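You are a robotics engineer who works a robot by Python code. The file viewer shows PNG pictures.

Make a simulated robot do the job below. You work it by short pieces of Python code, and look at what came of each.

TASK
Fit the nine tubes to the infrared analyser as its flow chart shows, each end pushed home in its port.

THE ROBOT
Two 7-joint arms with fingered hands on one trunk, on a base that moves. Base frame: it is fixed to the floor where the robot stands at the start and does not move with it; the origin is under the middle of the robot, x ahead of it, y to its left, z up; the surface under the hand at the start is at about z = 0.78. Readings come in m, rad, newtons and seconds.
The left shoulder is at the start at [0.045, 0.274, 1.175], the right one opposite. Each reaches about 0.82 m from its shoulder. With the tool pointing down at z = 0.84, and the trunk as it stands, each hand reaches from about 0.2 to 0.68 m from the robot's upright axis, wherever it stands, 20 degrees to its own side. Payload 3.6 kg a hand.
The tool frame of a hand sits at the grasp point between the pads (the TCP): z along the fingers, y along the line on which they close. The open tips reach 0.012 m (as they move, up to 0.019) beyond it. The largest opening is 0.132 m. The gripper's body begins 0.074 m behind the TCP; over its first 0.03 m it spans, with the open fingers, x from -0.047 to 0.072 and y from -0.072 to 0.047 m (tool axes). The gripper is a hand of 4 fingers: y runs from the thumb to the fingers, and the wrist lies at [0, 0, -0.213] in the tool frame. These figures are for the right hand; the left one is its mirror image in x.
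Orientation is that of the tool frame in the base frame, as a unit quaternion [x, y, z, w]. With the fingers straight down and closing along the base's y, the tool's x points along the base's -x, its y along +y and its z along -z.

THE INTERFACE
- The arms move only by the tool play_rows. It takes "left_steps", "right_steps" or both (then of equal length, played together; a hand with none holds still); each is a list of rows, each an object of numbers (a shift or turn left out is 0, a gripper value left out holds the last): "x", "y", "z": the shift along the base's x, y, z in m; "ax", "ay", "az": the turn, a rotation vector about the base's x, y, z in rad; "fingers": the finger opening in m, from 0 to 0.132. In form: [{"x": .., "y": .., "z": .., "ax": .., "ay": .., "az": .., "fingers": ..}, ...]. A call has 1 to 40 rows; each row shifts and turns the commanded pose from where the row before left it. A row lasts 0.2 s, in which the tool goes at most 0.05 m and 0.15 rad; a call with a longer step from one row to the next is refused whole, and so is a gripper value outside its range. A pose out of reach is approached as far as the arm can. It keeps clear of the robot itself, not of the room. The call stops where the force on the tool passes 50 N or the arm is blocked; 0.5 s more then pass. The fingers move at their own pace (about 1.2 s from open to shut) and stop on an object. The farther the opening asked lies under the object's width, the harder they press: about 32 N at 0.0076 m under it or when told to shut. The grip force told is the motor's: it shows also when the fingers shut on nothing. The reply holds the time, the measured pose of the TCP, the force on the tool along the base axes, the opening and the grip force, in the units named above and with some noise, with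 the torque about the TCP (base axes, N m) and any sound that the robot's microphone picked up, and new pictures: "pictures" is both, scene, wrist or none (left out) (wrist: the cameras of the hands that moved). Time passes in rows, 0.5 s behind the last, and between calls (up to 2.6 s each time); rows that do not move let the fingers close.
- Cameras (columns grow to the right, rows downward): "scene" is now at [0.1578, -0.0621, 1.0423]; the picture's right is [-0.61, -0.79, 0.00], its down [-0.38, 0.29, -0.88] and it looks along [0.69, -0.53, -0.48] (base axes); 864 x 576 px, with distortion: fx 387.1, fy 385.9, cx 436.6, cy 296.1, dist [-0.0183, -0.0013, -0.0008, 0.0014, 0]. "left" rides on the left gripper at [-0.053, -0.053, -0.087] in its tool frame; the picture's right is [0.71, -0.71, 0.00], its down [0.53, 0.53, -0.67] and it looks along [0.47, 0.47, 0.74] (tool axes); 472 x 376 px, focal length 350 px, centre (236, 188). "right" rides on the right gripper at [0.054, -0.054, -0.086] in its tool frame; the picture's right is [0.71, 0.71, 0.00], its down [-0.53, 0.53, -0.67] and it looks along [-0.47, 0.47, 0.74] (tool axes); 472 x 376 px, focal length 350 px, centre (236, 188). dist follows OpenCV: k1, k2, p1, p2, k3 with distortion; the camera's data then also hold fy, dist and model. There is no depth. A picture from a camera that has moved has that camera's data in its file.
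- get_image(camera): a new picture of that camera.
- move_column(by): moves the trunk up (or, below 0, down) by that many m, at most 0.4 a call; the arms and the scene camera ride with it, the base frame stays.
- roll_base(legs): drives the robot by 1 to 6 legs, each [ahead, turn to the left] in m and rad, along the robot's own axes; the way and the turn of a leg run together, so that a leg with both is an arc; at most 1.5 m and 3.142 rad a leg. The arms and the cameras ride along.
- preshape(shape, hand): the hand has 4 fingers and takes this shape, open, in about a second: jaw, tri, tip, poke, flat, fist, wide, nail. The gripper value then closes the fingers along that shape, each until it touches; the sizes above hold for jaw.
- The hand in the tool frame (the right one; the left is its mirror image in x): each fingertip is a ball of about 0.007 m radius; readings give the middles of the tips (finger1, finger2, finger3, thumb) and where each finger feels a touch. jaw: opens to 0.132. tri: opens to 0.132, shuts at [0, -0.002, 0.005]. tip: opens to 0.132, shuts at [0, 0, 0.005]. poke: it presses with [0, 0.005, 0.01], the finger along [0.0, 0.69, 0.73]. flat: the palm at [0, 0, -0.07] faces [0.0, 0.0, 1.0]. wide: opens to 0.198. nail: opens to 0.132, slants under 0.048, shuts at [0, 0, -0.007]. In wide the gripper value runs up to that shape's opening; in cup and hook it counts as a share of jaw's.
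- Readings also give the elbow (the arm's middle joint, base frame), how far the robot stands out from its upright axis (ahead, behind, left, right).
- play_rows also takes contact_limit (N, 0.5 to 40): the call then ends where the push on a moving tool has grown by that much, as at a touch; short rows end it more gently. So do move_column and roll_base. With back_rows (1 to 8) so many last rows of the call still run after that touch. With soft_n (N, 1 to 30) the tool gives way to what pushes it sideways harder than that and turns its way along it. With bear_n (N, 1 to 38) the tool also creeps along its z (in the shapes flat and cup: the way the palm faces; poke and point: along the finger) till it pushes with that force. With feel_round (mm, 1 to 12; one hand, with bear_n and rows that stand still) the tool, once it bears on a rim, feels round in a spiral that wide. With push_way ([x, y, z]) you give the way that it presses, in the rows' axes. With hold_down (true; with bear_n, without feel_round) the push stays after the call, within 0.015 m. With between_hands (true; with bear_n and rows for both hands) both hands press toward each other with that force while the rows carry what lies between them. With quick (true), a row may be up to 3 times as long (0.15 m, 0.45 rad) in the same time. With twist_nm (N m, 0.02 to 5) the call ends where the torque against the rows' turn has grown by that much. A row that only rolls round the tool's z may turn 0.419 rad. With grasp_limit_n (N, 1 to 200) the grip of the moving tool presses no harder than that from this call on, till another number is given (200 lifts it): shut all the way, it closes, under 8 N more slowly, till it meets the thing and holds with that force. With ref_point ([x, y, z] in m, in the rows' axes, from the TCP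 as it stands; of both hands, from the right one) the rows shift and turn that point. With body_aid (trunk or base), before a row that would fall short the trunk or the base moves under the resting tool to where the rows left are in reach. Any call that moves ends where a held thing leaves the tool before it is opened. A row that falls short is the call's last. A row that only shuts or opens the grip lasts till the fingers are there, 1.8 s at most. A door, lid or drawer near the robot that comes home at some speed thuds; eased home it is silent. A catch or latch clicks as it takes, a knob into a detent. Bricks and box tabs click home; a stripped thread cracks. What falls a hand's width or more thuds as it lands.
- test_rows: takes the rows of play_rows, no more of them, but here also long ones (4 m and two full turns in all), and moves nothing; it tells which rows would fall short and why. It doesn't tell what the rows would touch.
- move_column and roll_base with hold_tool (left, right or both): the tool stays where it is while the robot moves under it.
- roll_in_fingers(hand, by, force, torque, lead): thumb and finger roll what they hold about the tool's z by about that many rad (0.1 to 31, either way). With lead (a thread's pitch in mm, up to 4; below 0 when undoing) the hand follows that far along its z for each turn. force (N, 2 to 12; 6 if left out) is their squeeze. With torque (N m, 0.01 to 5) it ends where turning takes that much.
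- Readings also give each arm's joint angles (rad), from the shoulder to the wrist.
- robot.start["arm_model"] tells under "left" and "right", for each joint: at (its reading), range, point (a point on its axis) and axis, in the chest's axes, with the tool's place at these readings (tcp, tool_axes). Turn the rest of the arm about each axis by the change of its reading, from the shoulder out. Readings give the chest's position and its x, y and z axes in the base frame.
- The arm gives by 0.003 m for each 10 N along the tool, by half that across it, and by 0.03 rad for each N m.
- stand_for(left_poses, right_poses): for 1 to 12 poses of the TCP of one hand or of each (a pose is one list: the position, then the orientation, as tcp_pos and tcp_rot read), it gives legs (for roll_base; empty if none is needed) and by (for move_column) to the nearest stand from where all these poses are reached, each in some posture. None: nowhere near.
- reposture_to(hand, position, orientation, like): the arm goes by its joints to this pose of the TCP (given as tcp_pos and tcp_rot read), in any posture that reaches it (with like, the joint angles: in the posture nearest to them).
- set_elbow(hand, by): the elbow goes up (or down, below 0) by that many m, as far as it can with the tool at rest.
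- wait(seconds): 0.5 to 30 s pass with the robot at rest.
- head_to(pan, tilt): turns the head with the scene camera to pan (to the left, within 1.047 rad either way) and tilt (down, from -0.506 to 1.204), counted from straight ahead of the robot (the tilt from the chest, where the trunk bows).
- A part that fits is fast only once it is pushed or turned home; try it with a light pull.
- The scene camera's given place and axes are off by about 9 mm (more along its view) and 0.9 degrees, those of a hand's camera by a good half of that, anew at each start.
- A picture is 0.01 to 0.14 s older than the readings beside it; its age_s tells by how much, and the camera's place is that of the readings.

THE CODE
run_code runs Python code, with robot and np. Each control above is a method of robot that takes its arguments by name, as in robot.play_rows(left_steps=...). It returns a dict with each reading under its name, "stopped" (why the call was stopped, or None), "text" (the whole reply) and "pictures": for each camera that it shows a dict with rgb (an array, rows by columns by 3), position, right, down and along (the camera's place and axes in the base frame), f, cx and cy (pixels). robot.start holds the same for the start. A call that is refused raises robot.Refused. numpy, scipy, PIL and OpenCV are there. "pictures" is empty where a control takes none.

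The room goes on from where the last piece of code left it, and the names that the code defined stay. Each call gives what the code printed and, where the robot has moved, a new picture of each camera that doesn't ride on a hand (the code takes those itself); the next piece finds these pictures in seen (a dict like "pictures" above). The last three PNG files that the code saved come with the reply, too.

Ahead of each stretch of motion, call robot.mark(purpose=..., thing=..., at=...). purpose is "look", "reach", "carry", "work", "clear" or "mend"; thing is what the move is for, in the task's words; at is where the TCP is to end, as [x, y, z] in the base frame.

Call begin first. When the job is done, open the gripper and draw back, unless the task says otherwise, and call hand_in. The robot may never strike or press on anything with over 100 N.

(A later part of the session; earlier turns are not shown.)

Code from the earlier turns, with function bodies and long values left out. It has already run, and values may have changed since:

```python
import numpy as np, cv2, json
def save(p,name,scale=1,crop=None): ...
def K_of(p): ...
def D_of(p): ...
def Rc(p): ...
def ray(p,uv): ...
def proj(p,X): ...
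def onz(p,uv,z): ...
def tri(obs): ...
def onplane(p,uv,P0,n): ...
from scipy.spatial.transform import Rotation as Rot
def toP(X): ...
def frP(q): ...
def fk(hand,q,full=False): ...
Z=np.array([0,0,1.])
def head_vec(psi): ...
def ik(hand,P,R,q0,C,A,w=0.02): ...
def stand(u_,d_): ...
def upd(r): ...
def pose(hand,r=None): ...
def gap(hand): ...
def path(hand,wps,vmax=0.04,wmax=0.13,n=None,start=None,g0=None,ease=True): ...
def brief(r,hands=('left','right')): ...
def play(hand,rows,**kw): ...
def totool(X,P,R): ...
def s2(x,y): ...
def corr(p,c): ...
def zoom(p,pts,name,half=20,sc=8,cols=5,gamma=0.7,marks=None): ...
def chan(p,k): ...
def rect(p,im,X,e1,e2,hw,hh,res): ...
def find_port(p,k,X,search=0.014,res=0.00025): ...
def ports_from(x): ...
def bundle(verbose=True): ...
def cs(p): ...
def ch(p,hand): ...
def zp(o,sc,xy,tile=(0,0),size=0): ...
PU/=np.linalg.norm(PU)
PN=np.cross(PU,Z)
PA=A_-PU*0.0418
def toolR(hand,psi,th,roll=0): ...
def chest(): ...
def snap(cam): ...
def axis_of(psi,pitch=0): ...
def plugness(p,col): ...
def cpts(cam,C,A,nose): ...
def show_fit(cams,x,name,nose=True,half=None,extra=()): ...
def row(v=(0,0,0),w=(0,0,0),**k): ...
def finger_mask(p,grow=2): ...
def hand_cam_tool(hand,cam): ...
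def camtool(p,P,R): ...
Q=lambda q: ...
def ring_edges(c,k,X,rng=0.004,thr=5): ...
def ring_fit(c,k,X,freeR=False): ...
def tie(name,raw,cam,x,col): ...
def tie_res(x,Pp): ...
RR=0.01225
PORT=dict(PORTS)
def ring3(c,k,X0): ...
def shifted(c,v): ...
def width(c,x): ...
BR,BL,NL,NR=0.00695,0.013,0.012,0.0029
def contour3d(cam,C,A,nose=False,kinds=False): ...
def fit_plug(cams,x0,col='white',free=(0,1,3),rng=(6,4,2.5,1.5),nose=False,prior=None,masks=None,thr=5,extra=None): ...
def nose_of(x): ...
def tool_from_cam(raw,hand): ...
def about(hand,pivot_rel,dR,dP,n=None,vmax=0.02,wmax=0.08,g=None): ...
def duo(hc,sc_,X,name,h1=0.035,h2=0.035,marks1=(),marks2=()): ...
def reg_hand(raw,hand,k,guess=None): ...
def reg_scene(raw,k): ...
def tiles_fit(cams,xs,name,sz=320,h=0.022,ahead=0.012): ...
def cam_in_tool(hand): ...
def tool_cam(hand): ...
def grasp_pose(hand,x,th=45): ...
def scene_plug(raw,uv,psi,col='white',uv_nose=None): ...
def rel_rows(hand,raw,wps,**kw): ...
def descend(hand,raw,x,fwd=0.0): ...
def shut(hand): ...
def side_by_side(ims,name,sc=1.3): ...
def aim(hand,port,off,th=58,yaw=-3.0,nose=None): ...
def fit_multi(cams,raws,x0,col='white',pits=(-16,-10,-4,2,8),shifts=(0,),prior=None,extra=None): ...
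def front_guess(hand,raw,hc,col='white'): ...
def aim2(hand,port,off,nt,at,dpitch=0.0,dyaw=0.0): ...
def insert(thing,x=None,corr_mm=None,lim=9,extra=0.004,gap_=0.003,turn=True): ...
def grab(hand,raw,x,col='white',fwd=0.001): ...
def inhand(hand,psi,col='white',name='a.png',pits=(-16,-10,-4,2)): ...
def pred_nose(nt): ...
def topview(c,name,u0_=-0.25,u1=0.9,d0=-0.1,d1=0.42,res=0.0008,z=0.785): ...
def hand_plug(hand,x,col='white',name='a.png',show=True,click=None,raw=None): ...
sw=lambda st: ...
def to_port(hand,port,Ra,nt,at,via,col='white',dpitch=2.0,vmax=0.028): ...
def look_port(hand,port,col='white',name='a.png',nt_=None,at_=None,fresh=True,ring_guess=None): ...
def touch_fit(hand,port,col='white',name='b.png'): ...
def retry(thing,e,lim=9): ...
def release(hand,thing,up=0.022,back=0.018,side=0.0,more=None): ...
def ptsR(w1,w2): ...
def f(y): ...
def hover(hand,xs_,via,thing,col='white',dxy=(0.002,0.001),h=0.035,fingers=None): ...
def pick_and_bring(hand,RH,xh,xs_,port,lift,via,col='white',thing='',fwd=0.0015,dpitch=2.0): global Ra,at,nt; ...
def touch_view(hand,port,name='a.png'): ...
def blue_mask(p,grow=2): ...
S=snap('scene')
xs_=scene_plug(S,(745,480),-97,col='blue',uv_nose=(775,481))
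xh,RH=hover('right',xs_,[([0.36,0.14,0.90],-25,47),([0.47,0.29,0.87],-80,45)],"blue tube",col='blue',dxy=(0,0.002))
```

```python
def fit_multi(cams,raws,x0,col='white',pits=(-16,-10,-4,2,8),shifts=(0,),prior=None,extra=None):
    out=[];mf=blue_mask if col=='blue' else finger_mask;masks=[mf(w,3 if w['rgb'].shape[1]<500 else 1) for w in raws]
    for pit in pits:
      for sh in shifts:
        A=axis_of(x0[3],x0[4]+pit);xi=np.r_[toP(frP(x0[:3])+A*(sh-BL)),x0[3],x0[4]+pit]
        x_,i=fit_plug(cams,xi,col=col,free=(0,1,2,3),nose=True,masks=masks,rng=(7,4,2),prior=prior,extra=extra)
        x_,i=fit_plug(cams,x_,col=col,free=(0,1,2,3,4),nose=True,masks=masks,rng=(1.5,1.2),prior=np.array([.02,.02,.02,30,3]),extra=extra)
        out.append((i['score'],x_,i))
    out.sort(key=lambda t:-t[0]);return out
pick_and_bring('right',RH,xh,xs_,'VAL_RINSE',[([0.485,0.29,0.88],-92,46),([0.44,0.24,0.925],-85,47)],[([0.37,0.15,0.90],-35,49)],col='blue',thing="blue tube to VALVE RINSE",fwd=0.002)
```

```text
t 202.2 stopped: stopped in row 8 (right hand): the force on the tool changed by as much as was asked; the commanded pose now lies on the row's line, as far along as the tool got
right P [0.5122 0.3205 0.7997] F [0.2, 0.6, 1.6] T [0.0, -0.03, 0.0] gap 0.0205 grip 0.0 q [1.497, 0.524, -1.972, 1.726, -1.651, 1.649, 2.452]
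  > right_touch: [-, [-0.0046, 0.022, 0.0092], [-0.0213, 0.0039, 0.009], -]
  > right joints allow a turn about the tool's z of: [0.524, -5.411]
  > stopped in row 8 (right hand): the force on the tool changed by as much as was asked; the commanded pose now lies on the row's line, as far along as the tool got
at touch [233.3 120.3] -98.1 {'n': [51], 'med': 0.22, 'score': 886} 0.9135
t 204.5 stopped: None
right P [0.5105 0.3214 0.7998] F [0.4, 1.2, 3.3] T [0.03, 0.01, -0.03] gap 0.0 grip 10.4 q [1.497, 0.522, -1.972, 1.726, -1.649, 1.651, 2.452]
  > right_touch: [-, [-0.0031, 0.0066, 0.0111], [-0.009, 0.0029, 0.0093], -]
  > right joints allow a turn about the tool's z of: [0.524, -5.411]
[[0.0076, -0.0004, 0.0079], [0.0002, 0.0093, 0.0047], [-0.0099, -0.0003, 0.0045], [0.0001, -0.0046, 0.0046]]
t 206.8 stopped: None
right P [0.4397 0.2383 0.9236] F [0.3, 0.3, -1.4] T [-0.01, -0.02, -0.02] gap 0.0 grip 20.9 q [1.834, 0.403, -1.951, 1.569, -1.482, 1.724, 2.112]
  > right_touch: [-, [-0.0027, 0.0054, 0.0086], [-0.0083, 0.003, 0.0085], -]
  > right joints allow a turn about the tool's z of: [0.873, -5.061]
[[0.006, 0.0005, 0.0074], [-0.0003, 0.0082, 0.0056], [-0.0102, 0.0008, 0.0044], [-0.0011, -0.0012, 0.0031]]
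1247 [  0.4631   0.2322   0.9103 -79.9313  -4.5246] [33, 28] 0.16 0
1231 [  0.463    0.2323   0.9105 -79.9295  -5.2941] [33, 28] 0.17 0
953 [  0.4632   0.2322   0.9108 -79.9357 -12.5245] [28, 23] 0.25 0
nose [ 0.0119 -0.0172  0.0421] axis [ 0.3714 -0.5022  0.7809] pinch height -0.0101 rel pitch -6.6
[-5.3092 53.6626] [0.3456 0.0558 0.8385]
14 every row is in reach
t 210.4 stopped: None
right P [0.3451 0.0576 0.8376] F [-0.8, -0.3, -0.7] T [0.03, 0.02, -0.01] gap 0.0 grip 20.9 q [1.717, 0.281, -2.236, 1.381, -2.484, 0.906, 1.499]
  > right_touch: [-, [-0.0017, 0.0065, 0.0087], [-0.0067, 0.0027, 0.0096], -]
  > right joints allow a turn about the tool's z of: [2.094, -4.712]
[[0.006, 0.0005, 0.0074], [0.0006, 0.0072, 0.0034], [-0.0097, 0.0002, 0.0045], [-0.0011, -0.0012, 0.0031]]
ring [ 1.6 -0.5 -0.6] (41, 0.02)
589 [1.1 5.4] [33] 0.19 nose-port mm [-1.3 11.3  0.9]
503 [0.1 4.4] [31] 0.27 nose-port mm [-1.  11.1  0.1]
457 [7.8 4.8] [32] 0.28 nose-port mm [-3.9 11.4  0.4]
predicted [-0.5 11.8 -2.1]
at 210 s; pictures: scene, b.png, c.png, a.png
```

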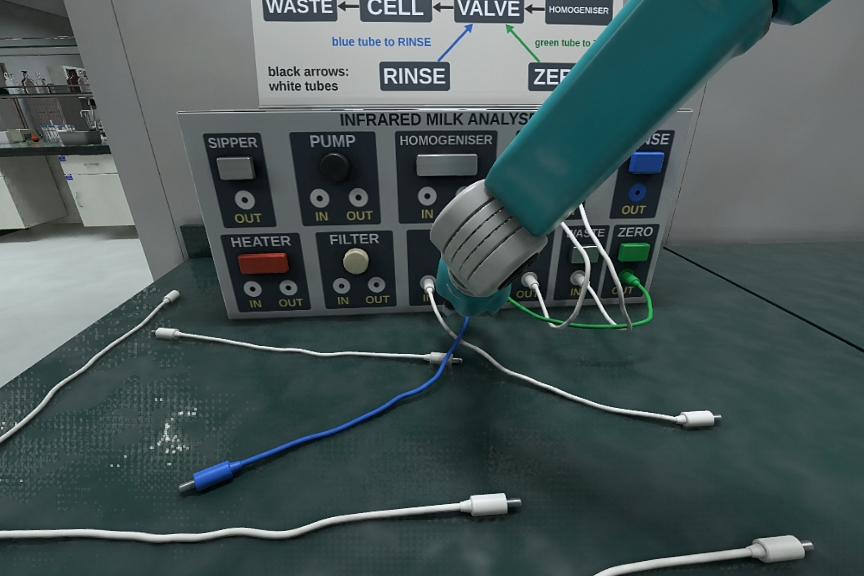

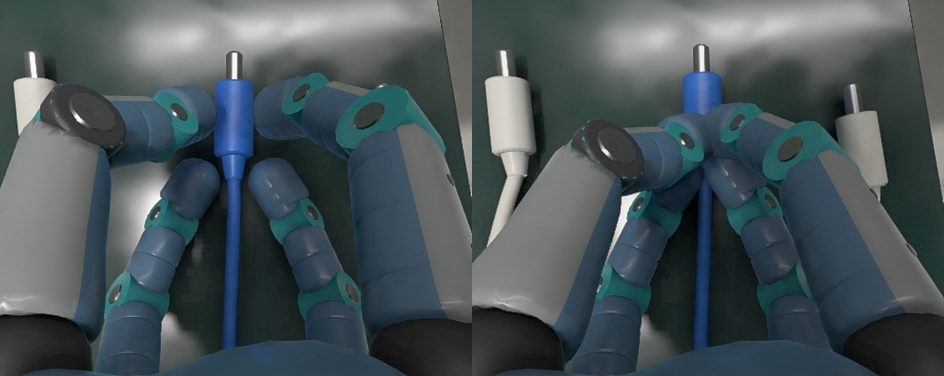

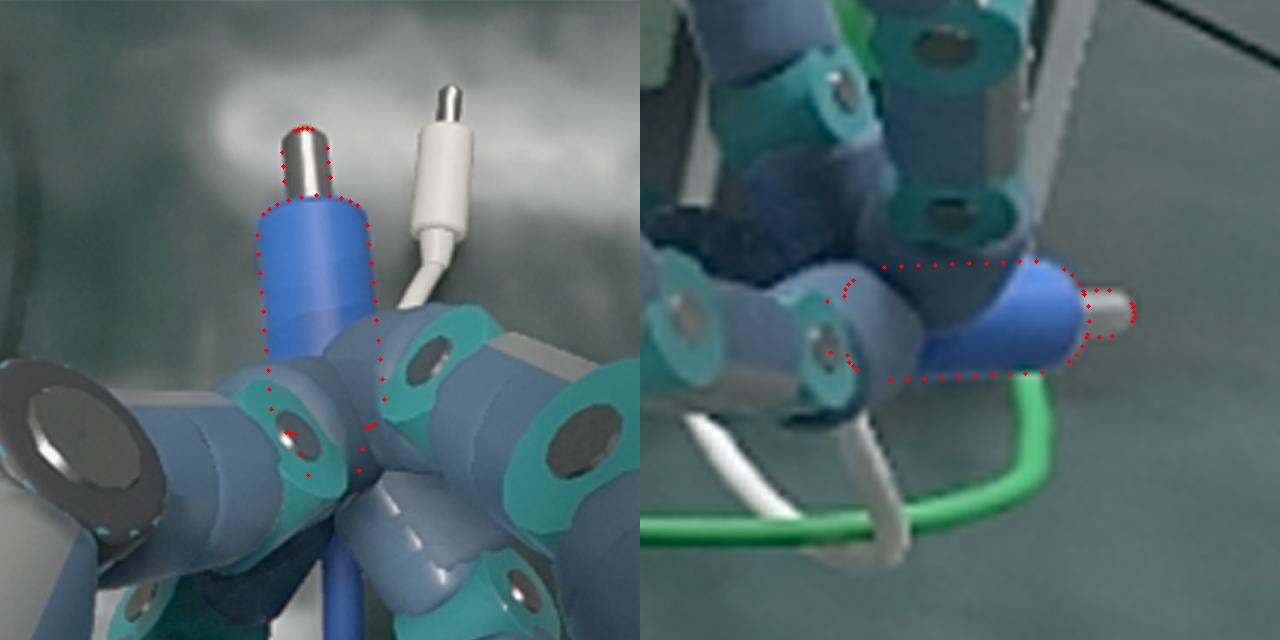

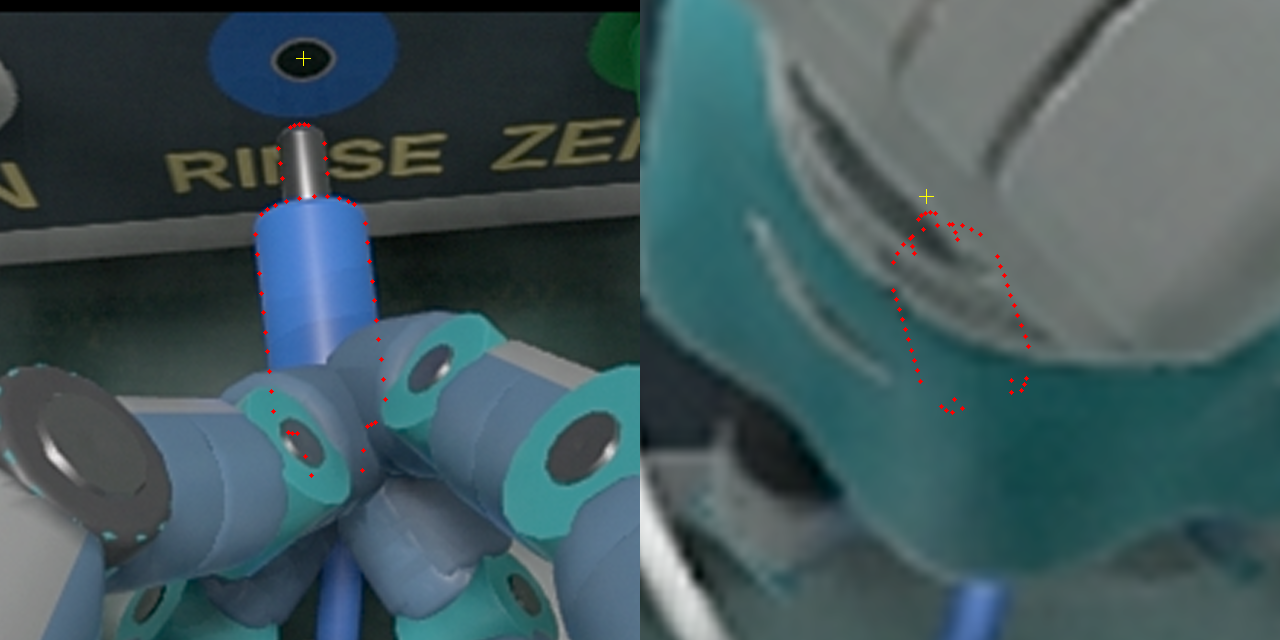

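```python
def push_home(hand,left,lim=10):
    n_=max(2,int(np.ceil((left+0.004)/0.0025)));return play(hand,[row(-PN*(left+0.004)/n_)]*n_,contact_limit=lim)
def insert(thing,x=None,corr_mm=None,gap_=0.003,turn=True):
    hand,port=LP['hand'],LP['port'];x=LP['x'] if x is None else x
    nose=frP(nose_of(x)) if corr_mm is None else frP(toP(PORT[port])+np.array(corr_mm)*1e-3)
    Pt,Rt=tool_from_cam(LP['raw'],hand);Pt=Pt-LP['off']
    dR=Rot.align_vectors([-PN],[axis_of(x[3],x[4])])[0].as_matrix()
    if not turn or Rot.from_matrix(dR).magnitude()<0.04: dR=np.eye(3)
    g=gap_;dP=PORT[port]+PN*g-nose;piv=nose-Pt
    dT=piv+dP-dR@piv;w=Rot.from_matrix(dR).as_rotvec();N=max(2,int(np.ceil(np.linalg.norm(w)/0.04)))
    rows=[row(dT/N,w/N)]*N+[row(-PN*0.0015)]*4+[row(-PN*(g+NL+0.003-0.006)/5)]*5
    robot.mark(purpose="work",thing=thing,at=(pose(hand)[0]+dT-PN*(g+NL)).tolist())
    LP['piv_t']=Rt.T@piv
    return finish(play(hand,rows,contact_limit=3.5))
def depth_now(raw):
    P2,R2_=tool_from_cam(raw,LP['hand']);return ((toP(P2-LP['off']+R2_@LP['piv_t'])-toP(PORT[LP['port']]))*1e3).round(1)
def finish(r):
    hand,port=LP['hand'],LP['port'];raw=snap(hand);e=depth_now(raw);print('nose (if fixed in hand) mm',e)
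    if 'snap' not in r['text'] and e[1]<-3.5:
        r=push_home(hand,NL+e[1]*1e-3);raw=snap(hand);e=depth_now(raw);print('nose (if fixed in hand) mm',e)
    if 'snap' in r['text'] or e[1]<-3.5: duo(shifted(ch(raw,hand),-LP['off']),cs(snap('scene')),PORT[port]+PN*0.01,'a.png')
    else: touch_view(hand,port)
    return r
def retry(thing,e):
    hand,port=LP['hand'],LP['port'];dv=-(PU*e[0]+Z*e[2])*1e-3
    robot.mark(purpose="work",thing=thing,at=(pose(hand)[0]+dv-PN*0.012).tolist())
    return finish(play(hand,[row(PN*0.0012+dv*0.4),row(dv*0.6)]+[row(-PN*0.0015)]*3+[row(-PN*0.0025)]*5,contact_limit=7))
r=insert("blue tube into VALVE RINSE",np.r_[LP['x'][:3],1.0,2.0],corr_mm=[-1.2,11.4,-0.3])
```

```text
t 213.1 stopped: stopped in row 11 (right hand): the force on the tool changed by as much as was asked; the commanded pose now lies on the row's line, as far along as the tool got
right P [0.3455 0.0369 0.8391] F [1.1, 0.4, 0.0] T [0.01, 0.01, -0.02] gap 0.0 grip 28.1 q [1.693, 0.269, -2.229, 1.276, -2.45, 0.848, 1.429]
  > right_touch: [-, [-0.0022, 0.0055, 0.0093], [-0.0081, 0.0026, 0.0083], -]
  > right joints allow a turn about the tool's z of: [2.094, -4.712]
  > stopped in row 11 (right hand): the force on the tool changed by as much as was asked; the commanded pose now lies on the row's line, as far along as the tool got
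nose (if fixed in hand) mm [ -0.9 -10.    1. ]
t 214.2 stopped: None
right P [0.3459 0.0353 0.8396] F [-5.8, 3.9, 2.4] T [-0.01, 0.12, 0.01] gap 0.0 grip 29.9 q [1.693, 0.271, -2.225, 1.264, -2.44, 0.836, 1.415]
  > right_touch: [-, [-0.0012, 0.0065, 0.0078], [-0.0066, 0.0025, 0.0084], -]
  > right joints allow a turn about the tool's z of: [2.094, -4.712]
  > heard: snap
nose (if fixed in hand) mm [ -0.6 -11.6   2.1]
at 214 s; pictures: scene, a.png
```

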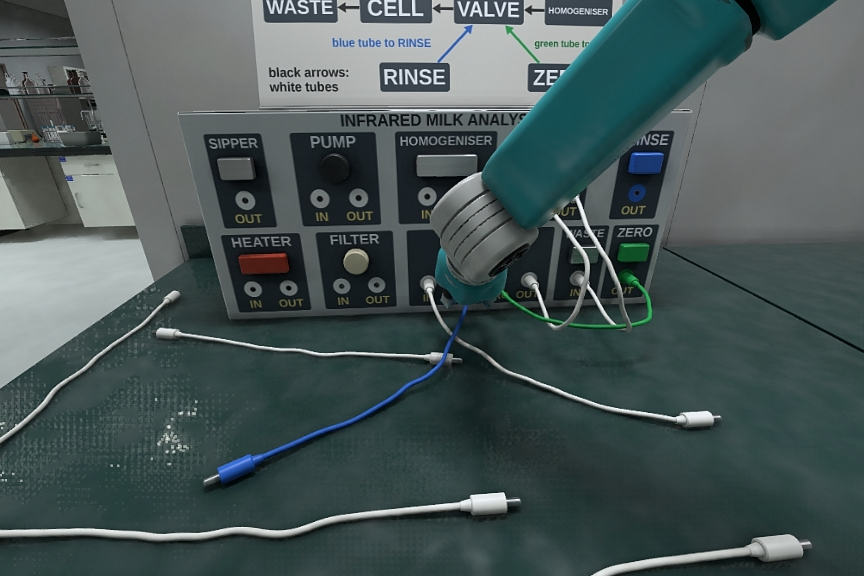

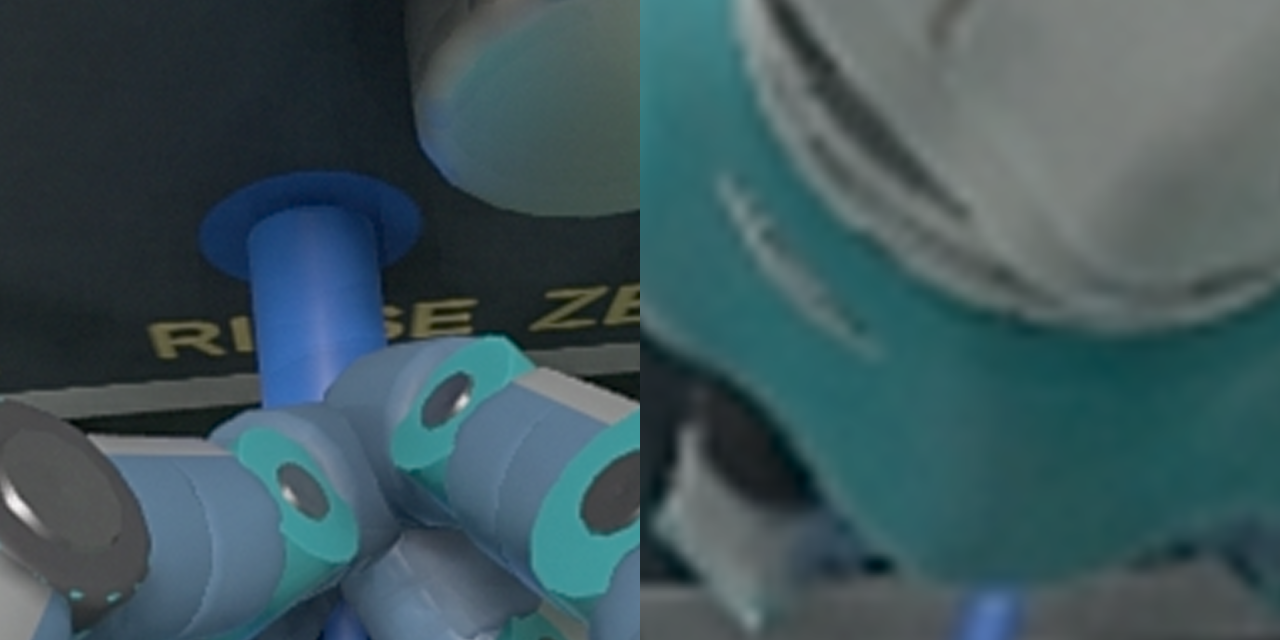

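```python
r=release('right',"blue tube in VALVE RINSE")
S=snap('scene');xs_=scene_plug(S,(237,469),125,col='blue',uv_nose=(204,484))
xh,RH=hover('right',xs_,[([0.30,0.13,0.895],30,48),([0.19,0.24,0.865],100,45)],"blue tube",col='blue',dxy=(0.002,0.001))
```

```text
t 215.7 stopped: None
right P [0.3459 0.0501 0.861 ] F [-1.1, -0.2, -0.4] T [0.01, 0.07, -0.01] gap 0.0219 grip 0.1 q [1.751, 0.318, -2.206, 1.393, -2.449, 0.897, 1.443]
  > right joints allow a turn about the tool's z of: [2.269, -4.712]
scene plug [  0.117    0.2759   0.7865 122.5428   0.    ] {'n': [51], 'med': 0.18, 'score': 955}
20 every row is in reach
t 220.7 stopped: None
right P [0.1344 0.2673 0.8344] F [-0.2, 0.3, 1.0] T [-0.01, 0.02, 0.0] gap 0.0219 grip 0.1 q [1.754, 0.033, -2.328, 0.97, -2.768, -0.883, 0.332]
  > right joints allow a turn about the tool's z of: [0.175, -3.316]
hand plug [  0.1186   0.2753   0.788  121.7221   0.    ] {'n': [51], 'med': 0.18, 'score': 990}
at 221 s; pictures: scene, a.png
```

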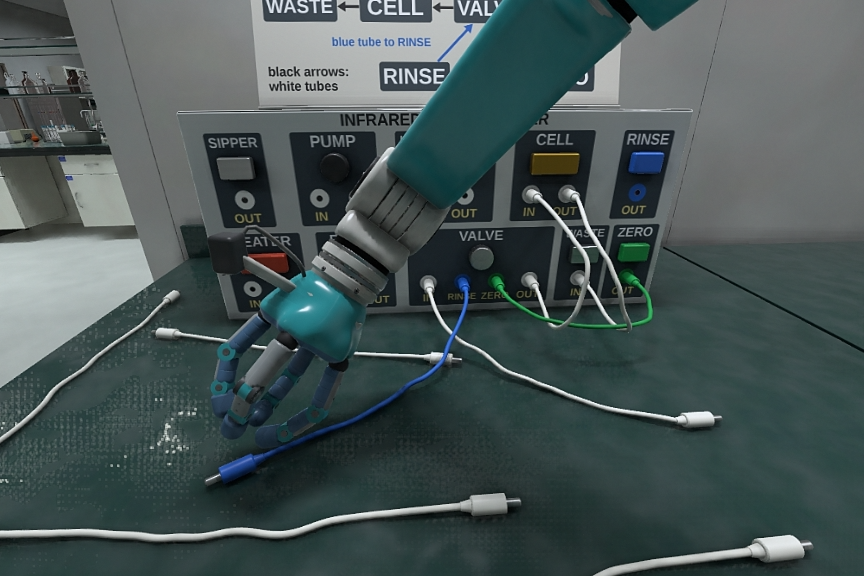

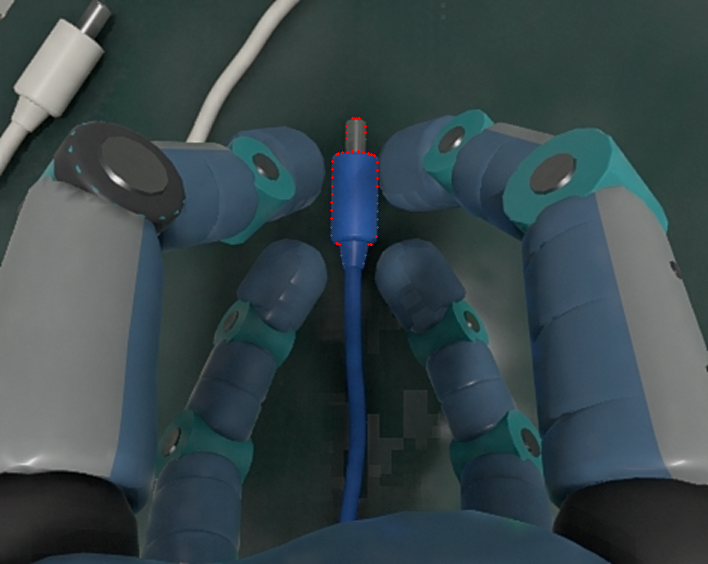

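```python
pick_and_bring('right',RH,xh,xs_,'RINSE_OUT',[([0.175,0.245,0.865],108,46),([0.25,0.22,0.915],88,47)],[([0.39,0.19,0.96],42,49),([0.535,0.135,0.97],8,51)],col='blue',thing="blue tube to RINSE OUT",fwd=0.002)
```

```text
t 223.0 stopped: stopped in row 8 (right hand): the force on the tool changed by as much as was asked; the commanded pose now lies on the row's line, as far along as the tool got
right P [0.1302 0.2685 0.7996] F [1.3, -0.1, 1.3] T [0.02, -0.03, -0.02] gap 0.0218 grip 0.0 q [1.665, -0.016, -2.347, 0.881, -2.773, -0.871, 0.305]
  > right_touch: [-, -, [-0.0224, 0.004, 0.0093], -]
  > right joints allow a turn about the tool's z of: [0.175, -3.316]
  > stopped in row 8 (right hand): the force on the tool changed by as much as was asked; the commanded pose now lies on the row's line, as far along as the tool got
at touch [233.7 123.1] 121.7 {'n': [51], 'med': 0.22, 'score': 914} 0.913
t 224.9 stopped: None
right P [0.1318 0.2677 0.7997] F [1.7, -1.6, 4.4] T [-0.01, 0.02, -0.02] gap 0.0 grip 9.4 q [1.665, -0.017, -2.351, 0.876, -2.772, -0.873, 0.312]
  > right_touch: [-, [-0.0035, 0.0079, 0.0113], [-0.0087, 0.0031, 0.0103], -]
  > right joints allow a turn about the tool's z of: [0.175, -3.316]
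[[0.0057, 0.0004, 0.0083], [0.0004, 0.0089, 0.0051], [-0.0115, -0.0004, 0.0053], [-0.0009, -0.005, 0.0054]]
t 227.1 stopped: None
right P [0.2512 0.2187 0.9113] F [0.1, 0.4, 0.3] T [0.05, 0.0, -0.01] gap 0.0 grip 20.7 q [1.909, 0.588, -2.255, 1.667, -2.505, -0.339, 0.274]
  > right_touch: [-, [-0.0028, 0.0065, 0.0101], [-0.0093, 0.0042, 0.0115], -]
  > right joints allow a turn about the tool's z of: [3.142, -3.491]
[[0.0061, -0.0002, 0.0066], [-0.0002, 0.0084, 0.0048], [-0.0104, -0.0003, 0.0055], [0.0001, -0.0025, 0.004]]
1182 [ 0.2303  0.2198  0.9002 90.0818 -2.7075] [29, 34] 0.13 0
1152 [ 0.2304  0.2199  0.9002 90.0205 -2.9393] [29, 33] 0.15 0
918 [ 0.2304  0.2198  0.9005 90.1765 -5.3352] [26, 32] 0.12 0
nose [ 0.0141 -0.0151  0.0382] axis [ 0.4299 -0.4842  0.7621] pinch height -0.0087 rel pitch -4.7
[-2.201  51.7007] [0.5847 0.0527 0.9622]
18 every row is in reach
t 231.6 stopped: None
right P [0.5846 0.0541 0.9648] F [0.3, 0.4, -0.3] T [0.03, -0.02, 0.0] gap 0.0 grip 20.6 q [1.52, 1.203, -1.737, 1.765, -2.499, 0.747, 0.73]
  > right_touch: [-, [-0.0028, 0.0071, 0.0104], [-0.009, 0.0033, 0.0114], -]
  > right joints allow a turn about the tool's z of: [3.491, -4.538]
[[0.0061, -0.0002, 0.0066], [-0.0002, 0.0084, 0.0048], [-0.0104, -0.0003, 0.0055], [-0.0001, -0.0025, 0.0045]]
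ring [ 1.8 -0.2 -0. ] (52, 0.04)
640 [-1.7  0.8] [31] 0.11 nose-port mm [ 0.3 10.9  0.3]
480 [-1.1  9.1] [31] 0.32 nose-port mm [ 0.2 12.7  6.6]
454 [-7.  -0.2] [30] 0.27 nose-port mm [ 2.2 10.8 -0.4]
predicted [-0.2 11.8  1.2]
at 232 s; pictures: scene, b.png, c.png, a.png
```

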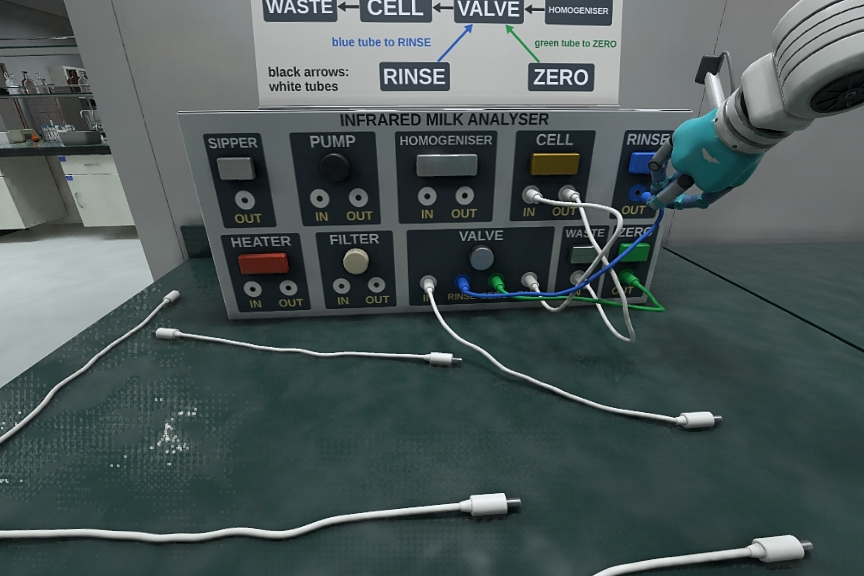

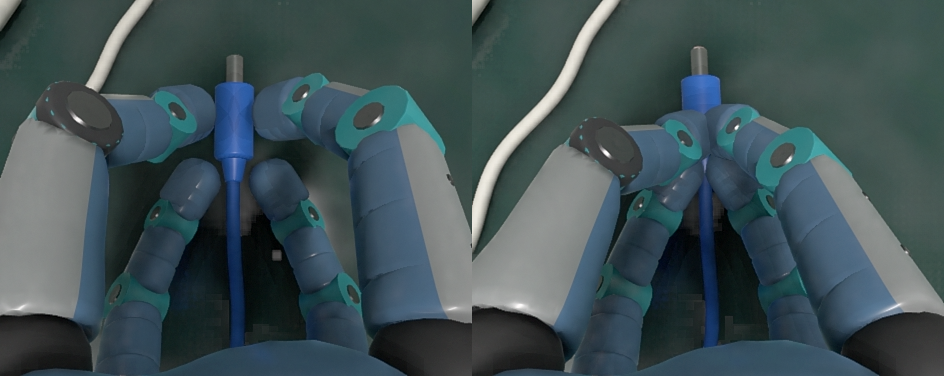

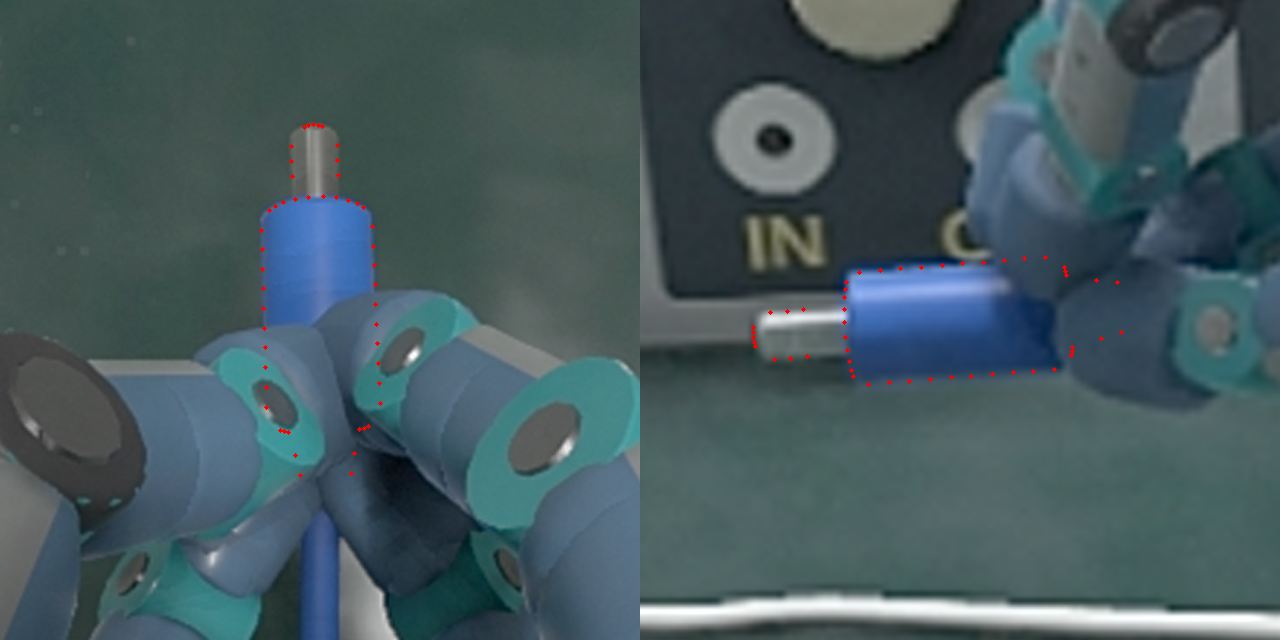

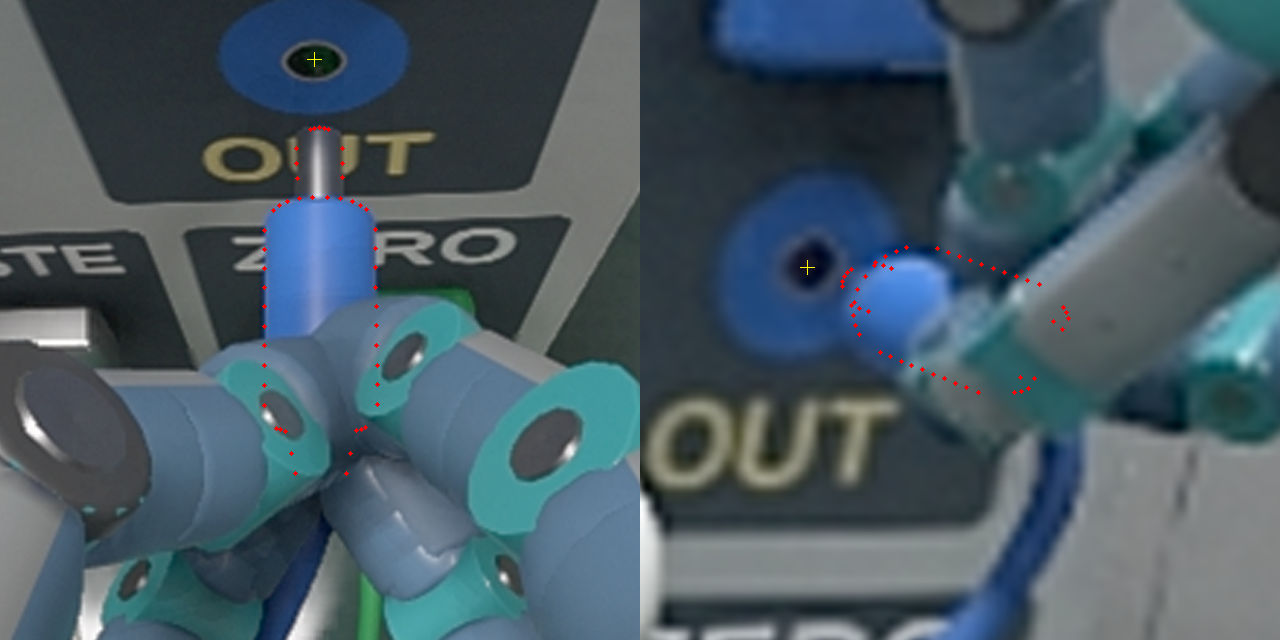

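```python
import inspect
def insert(thing,x=None,corr_mm=None,gap_=0.003,turn=True):
    hand,port=LP['hand'],LP['port'];x=LP['x'] if x is None else x
    nose=frP(nose_of(x)) if corr_mm is None else frP(toP(PORT[port])+np.array(corr_mm)*1e-3)
    Pt,Rt=tool_from_cam(LP['raw'],hand);Pt=Pt-LP['off']
    dR=Rot.align_vectors([-PN],[axis_of(x[3],x[4])])[0].as_matrix()
    if not turn or Rot.from_matrix(dR).magnitude()<0.04: dR=np.eye(3)
    g=gap_;dP=PORT[port]+PN*g-nose;piv=nose-Pt
    dT=piv+dP-dR@piv;w=Rot.from_matrix(dR).as_rotvec();N=max(2,int(np.ceil(np.linalg.norm(w)/0.04)))
    rows=[row(dT/N,w/N)]*N+[row(-PN*0.0015)]*4+[row(-PN*(g+NL+0.0035-0.006)/5)]*5
    robot.mark(purpose="work",thing=thing,at=(pose(hand)[0]+dT-PN*(g+NL)).tolist())
    LP['piv_t']=Rt.T@piv
    return finish(play(hand,rows,contact_limit=7.5))
r=insert("blue tube into RINSE OUT",corr_mm=[0.3,10.6,-0.7])
```

```text
t 234.3 stopped: stopped in row 10 (right hand): the force on the tool changed by as much as was asked; the commanded pose now lies on the row's line, as far along as the tool got
right P [0.5859 0.0363 0.9647] F [0.9, 0.1, 0.8] T [-0.01, -0.03, 0.0] gap 0.0 grip 29.7 q [1.522, 1.159, -1.731, 1.676, -2.457, 0.716, 0.682]
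  > right_touch: [-, [-0.0027, 0.0064, 0.0103], [-0.0084, 0.004, 0.0109], -]
  > right joints allow a turn about the tool's z of: [3.491, -4.538]
  > stopped in row 10 (right hand): the force on the tool changed by as much as was asked; the commanded pose now lies on the row's line, as far along as the tool got
nose (if fixed in hand) mm [ 0.1 -9.2  0. ]
t 235.6 stopped: stopped in row 3 (right hand): the force on the tool changed by as much as was asked; the commanded pose now lies on the row's line, as far along as the tool got
right P [0.586  0.0358 0.9647] F [-4.8, 1.7, 2.4] T [0.03, 0.02, 0.03] gap 0.0 grip 29.6 q [1.522, 1.155, -1.73, 1.667, -2.438, 0.712, 0.668]
  > right_touch: [-, [-0.003, 0.0067, 0.0106], [-0.0091, 0.0038, 0.0112], -]
  > right joints allow a turn about the tool's z of: [3.491, -4.538]
  > stopped in row 3 (right hand): the force on the tool changed by as much as was asked; the commanded pose now lies on the row's line, as far along as the tool got
nose (if fixed in hand) mm [ 0.1 -9.3 -0.9]
at 236 s; pictures: scene, a.png
```

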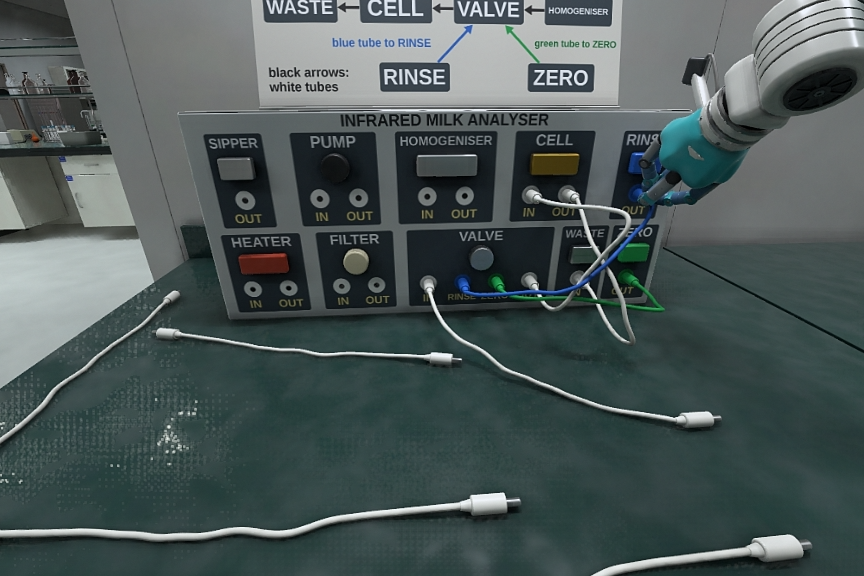

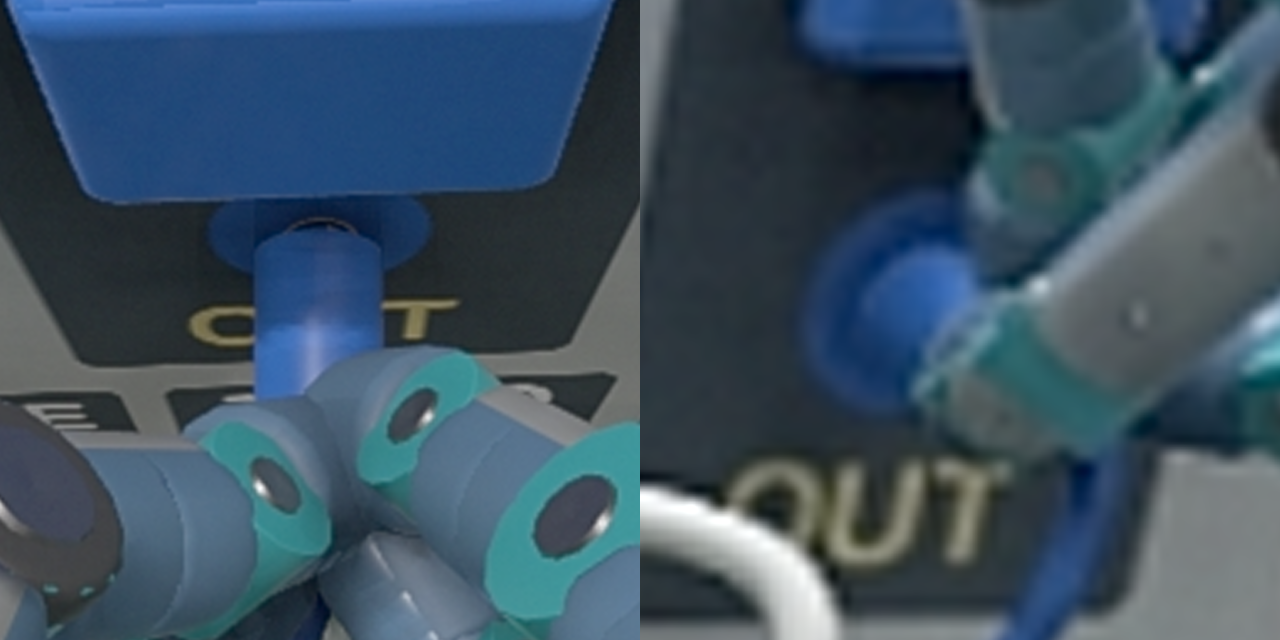

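```python
import inspect
S=snap('scene');Rr=snap('right')
save(S['rgb'],'a.png');save(cv2.resize(Rr['rgb'],None,fx=2,fy=2,interpolation=cv2.INTER_CUBIC),'b.png')
```

```text
at 236 s; pictures: a.png, b.png
```

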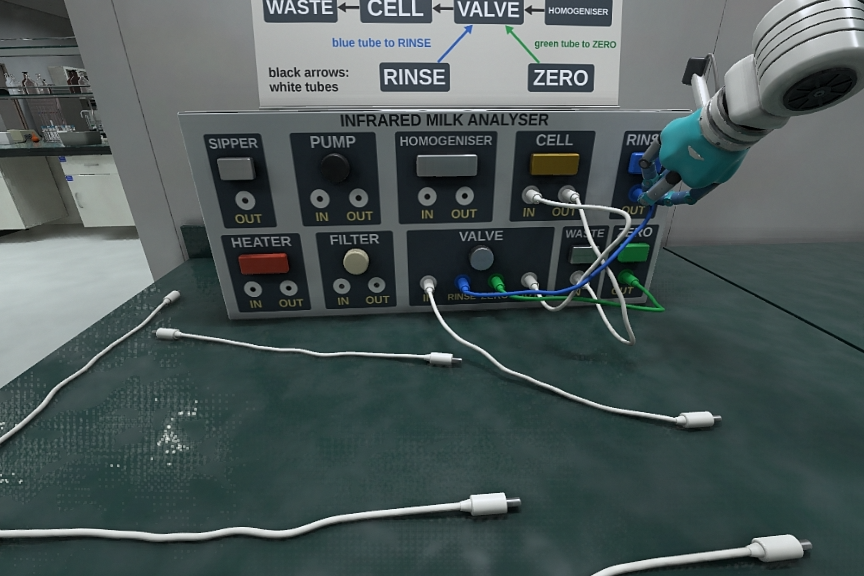

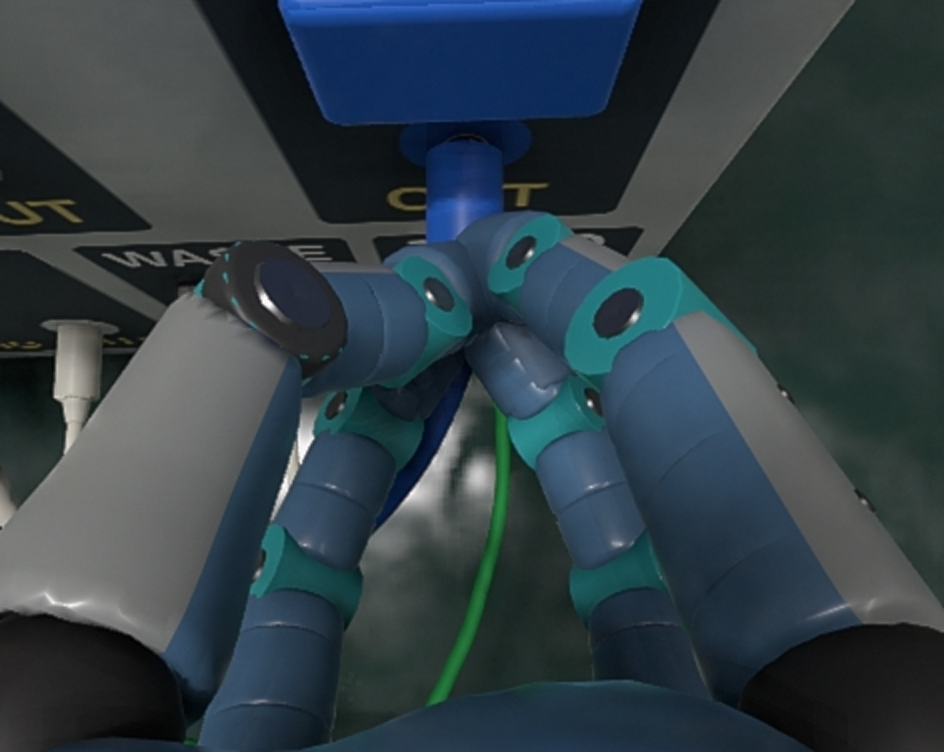

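```python
P,R=pose('right')
robot.mark(purpose="work",thing="blue tube at RINSE OUT",at=(P-PN*0.004).tolist())
r=push_home('right',0.003,lim=14)
raw=snap('right');print(depth_now(raw))
duo(shifted(ch(raw,'right'),-LP['off']),cs(snap('scene')),PORT['RINSE_OUT']+PN*0.01,'a.png')
```

```text
t 236.5 stopped: None
right P [0.5852 0.0346 0.9649] F [-15.1, 6.4, 1.8] T [0.1, 0.12, 0.01] gap 0.0 grip 30.0 q [1.522, 1.148, -1.73, 1.655, -2.428, 0.707, 0.658]
  > right_touch: [-, [-0.0028, 0.0068, 0.0105], [-0.0093, 0.0038, 0.011], -]
  > right joints allow a turn about the tool's z of: [3.491, -4.538]
[ 0.2 -9.6 -0.9]
at 237 s; pictures: scene, a.png
```

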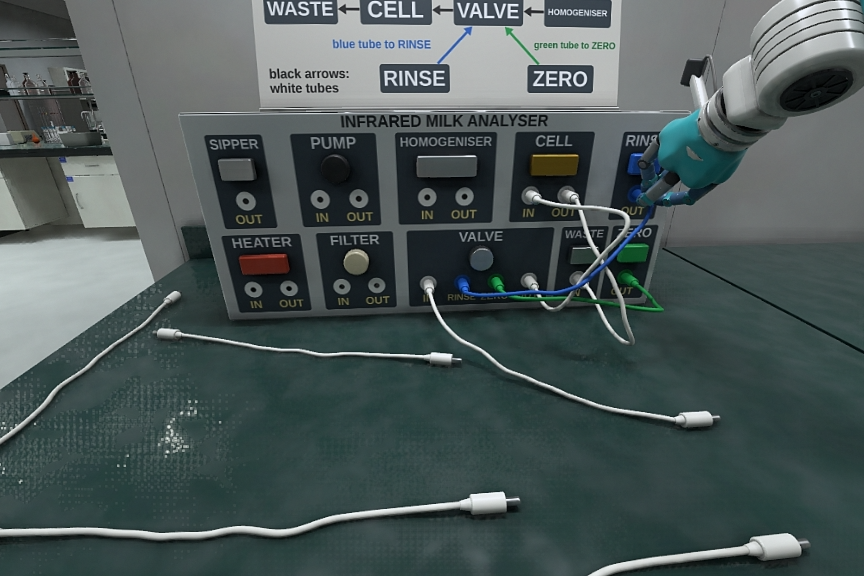

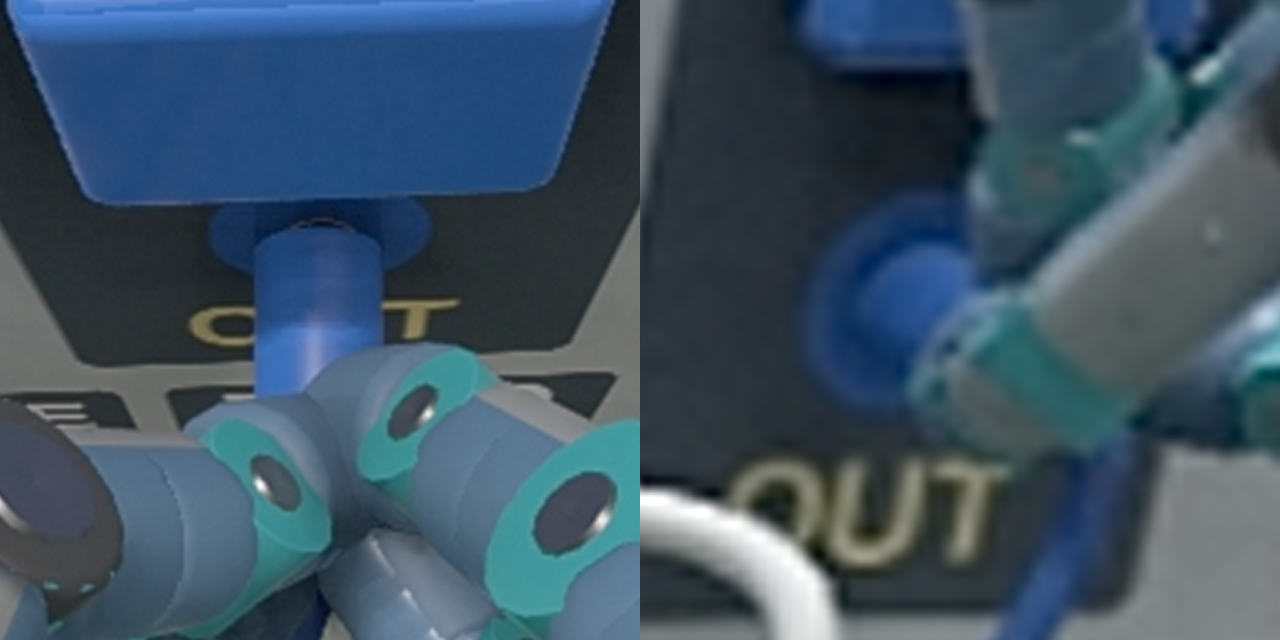

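```python
r=play('right',[row(Z*0.0006),row(Z*0.0006-PN*0.001),row(-PN*0.001),row(-PN*0.001),row(),row()],contact_limit=12)
print(r['text'][:900])
raw=snap('right');print(depth_now(raw))
duo(shifted(ch(raw,'right'),-LP['off']),cs(snap('scene')),PORT['RINSE_OUT']+PN*0.01,'a.png')
```

```text
t 237.8 stopped: stopped in row 4 (right hand): the force on the tool changed by as much as was asked; the commanded pose now lies on the row's line, as far along as the tool got
right P [0.5848 0.0331 0.9663] F [-4.0, 0.6, 3.2] T [0.05, 0.04, 0.02] gap 0.0 grip 29.8 q [1.52, 1.152, -1.723, 1.658, -2.431, 0.714, 0.658]
  > right_touch: [-, [-0.0031, 0.0069, 0.01], [-0.0092, 0.0038, 0.0104], -]
  > right joints allow a turn about the tool's z of: [3.491, -4.538]
  > heard: snap
  > stopped in row 4 (right hand): the force on the tool changed by as much as was asked; the commanded pose now lies on the row's line, as far along as the tool got
time: 237.8
left_tcp_pos: [0.4629, -0.0357, 1.1119]
left_tcp_rot: [0.193, 0.981, 0.0, 0.001]
left_ft_force: [-0.6, 0.7, 0.7]
left_torque: [0.02, -0.03, -0.02]
left_finger_gap: 0.0416
left_gripper_force: 0.0
left_shape: jaw
left_fingertips: [[-0.027, -0.0003, 0.0049], [-0.0005, 0.0269, 0.0051], [0.0268, 0.0003, 0.0055], [0.0, -0.0267, 0.0049]]
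left_joint angles: [1.62, 1.517, -1.07, 2.204, -1.091, 1.714, -0.463]
left_elbow: [0.4158, 0.2459, 1.2734]
right_tcp_pos: [0.5203, -0.7427, 0.9663]
right_tcp_rot: [0.741, -0.513, 0.427, -0.078]
right_ft_force: [-4.0, 0.6, 3.2]
right_torque: [0.05, 0.04, 0.02]
right_finger_gap: 0.0
right_gripper_force: 29.8
right_shape: jaw
right_fingertips: [[0.0048, 0.0, 0.0065], [-0.0002, 0.0084, 0.0048], [-0.0104, -0.0003, 0.0055], [-0.0001, -0.0003, 0.0032]]
right_touch: [-, [-0.0031, 0.0069, 0.01], [-0.0092, 0.0038, 0.0104], -]
right_joint angles: [1.52, 1.152,
[  0.7 -11.2   1.1]
at 238 s; pictures: scene, a.png
```

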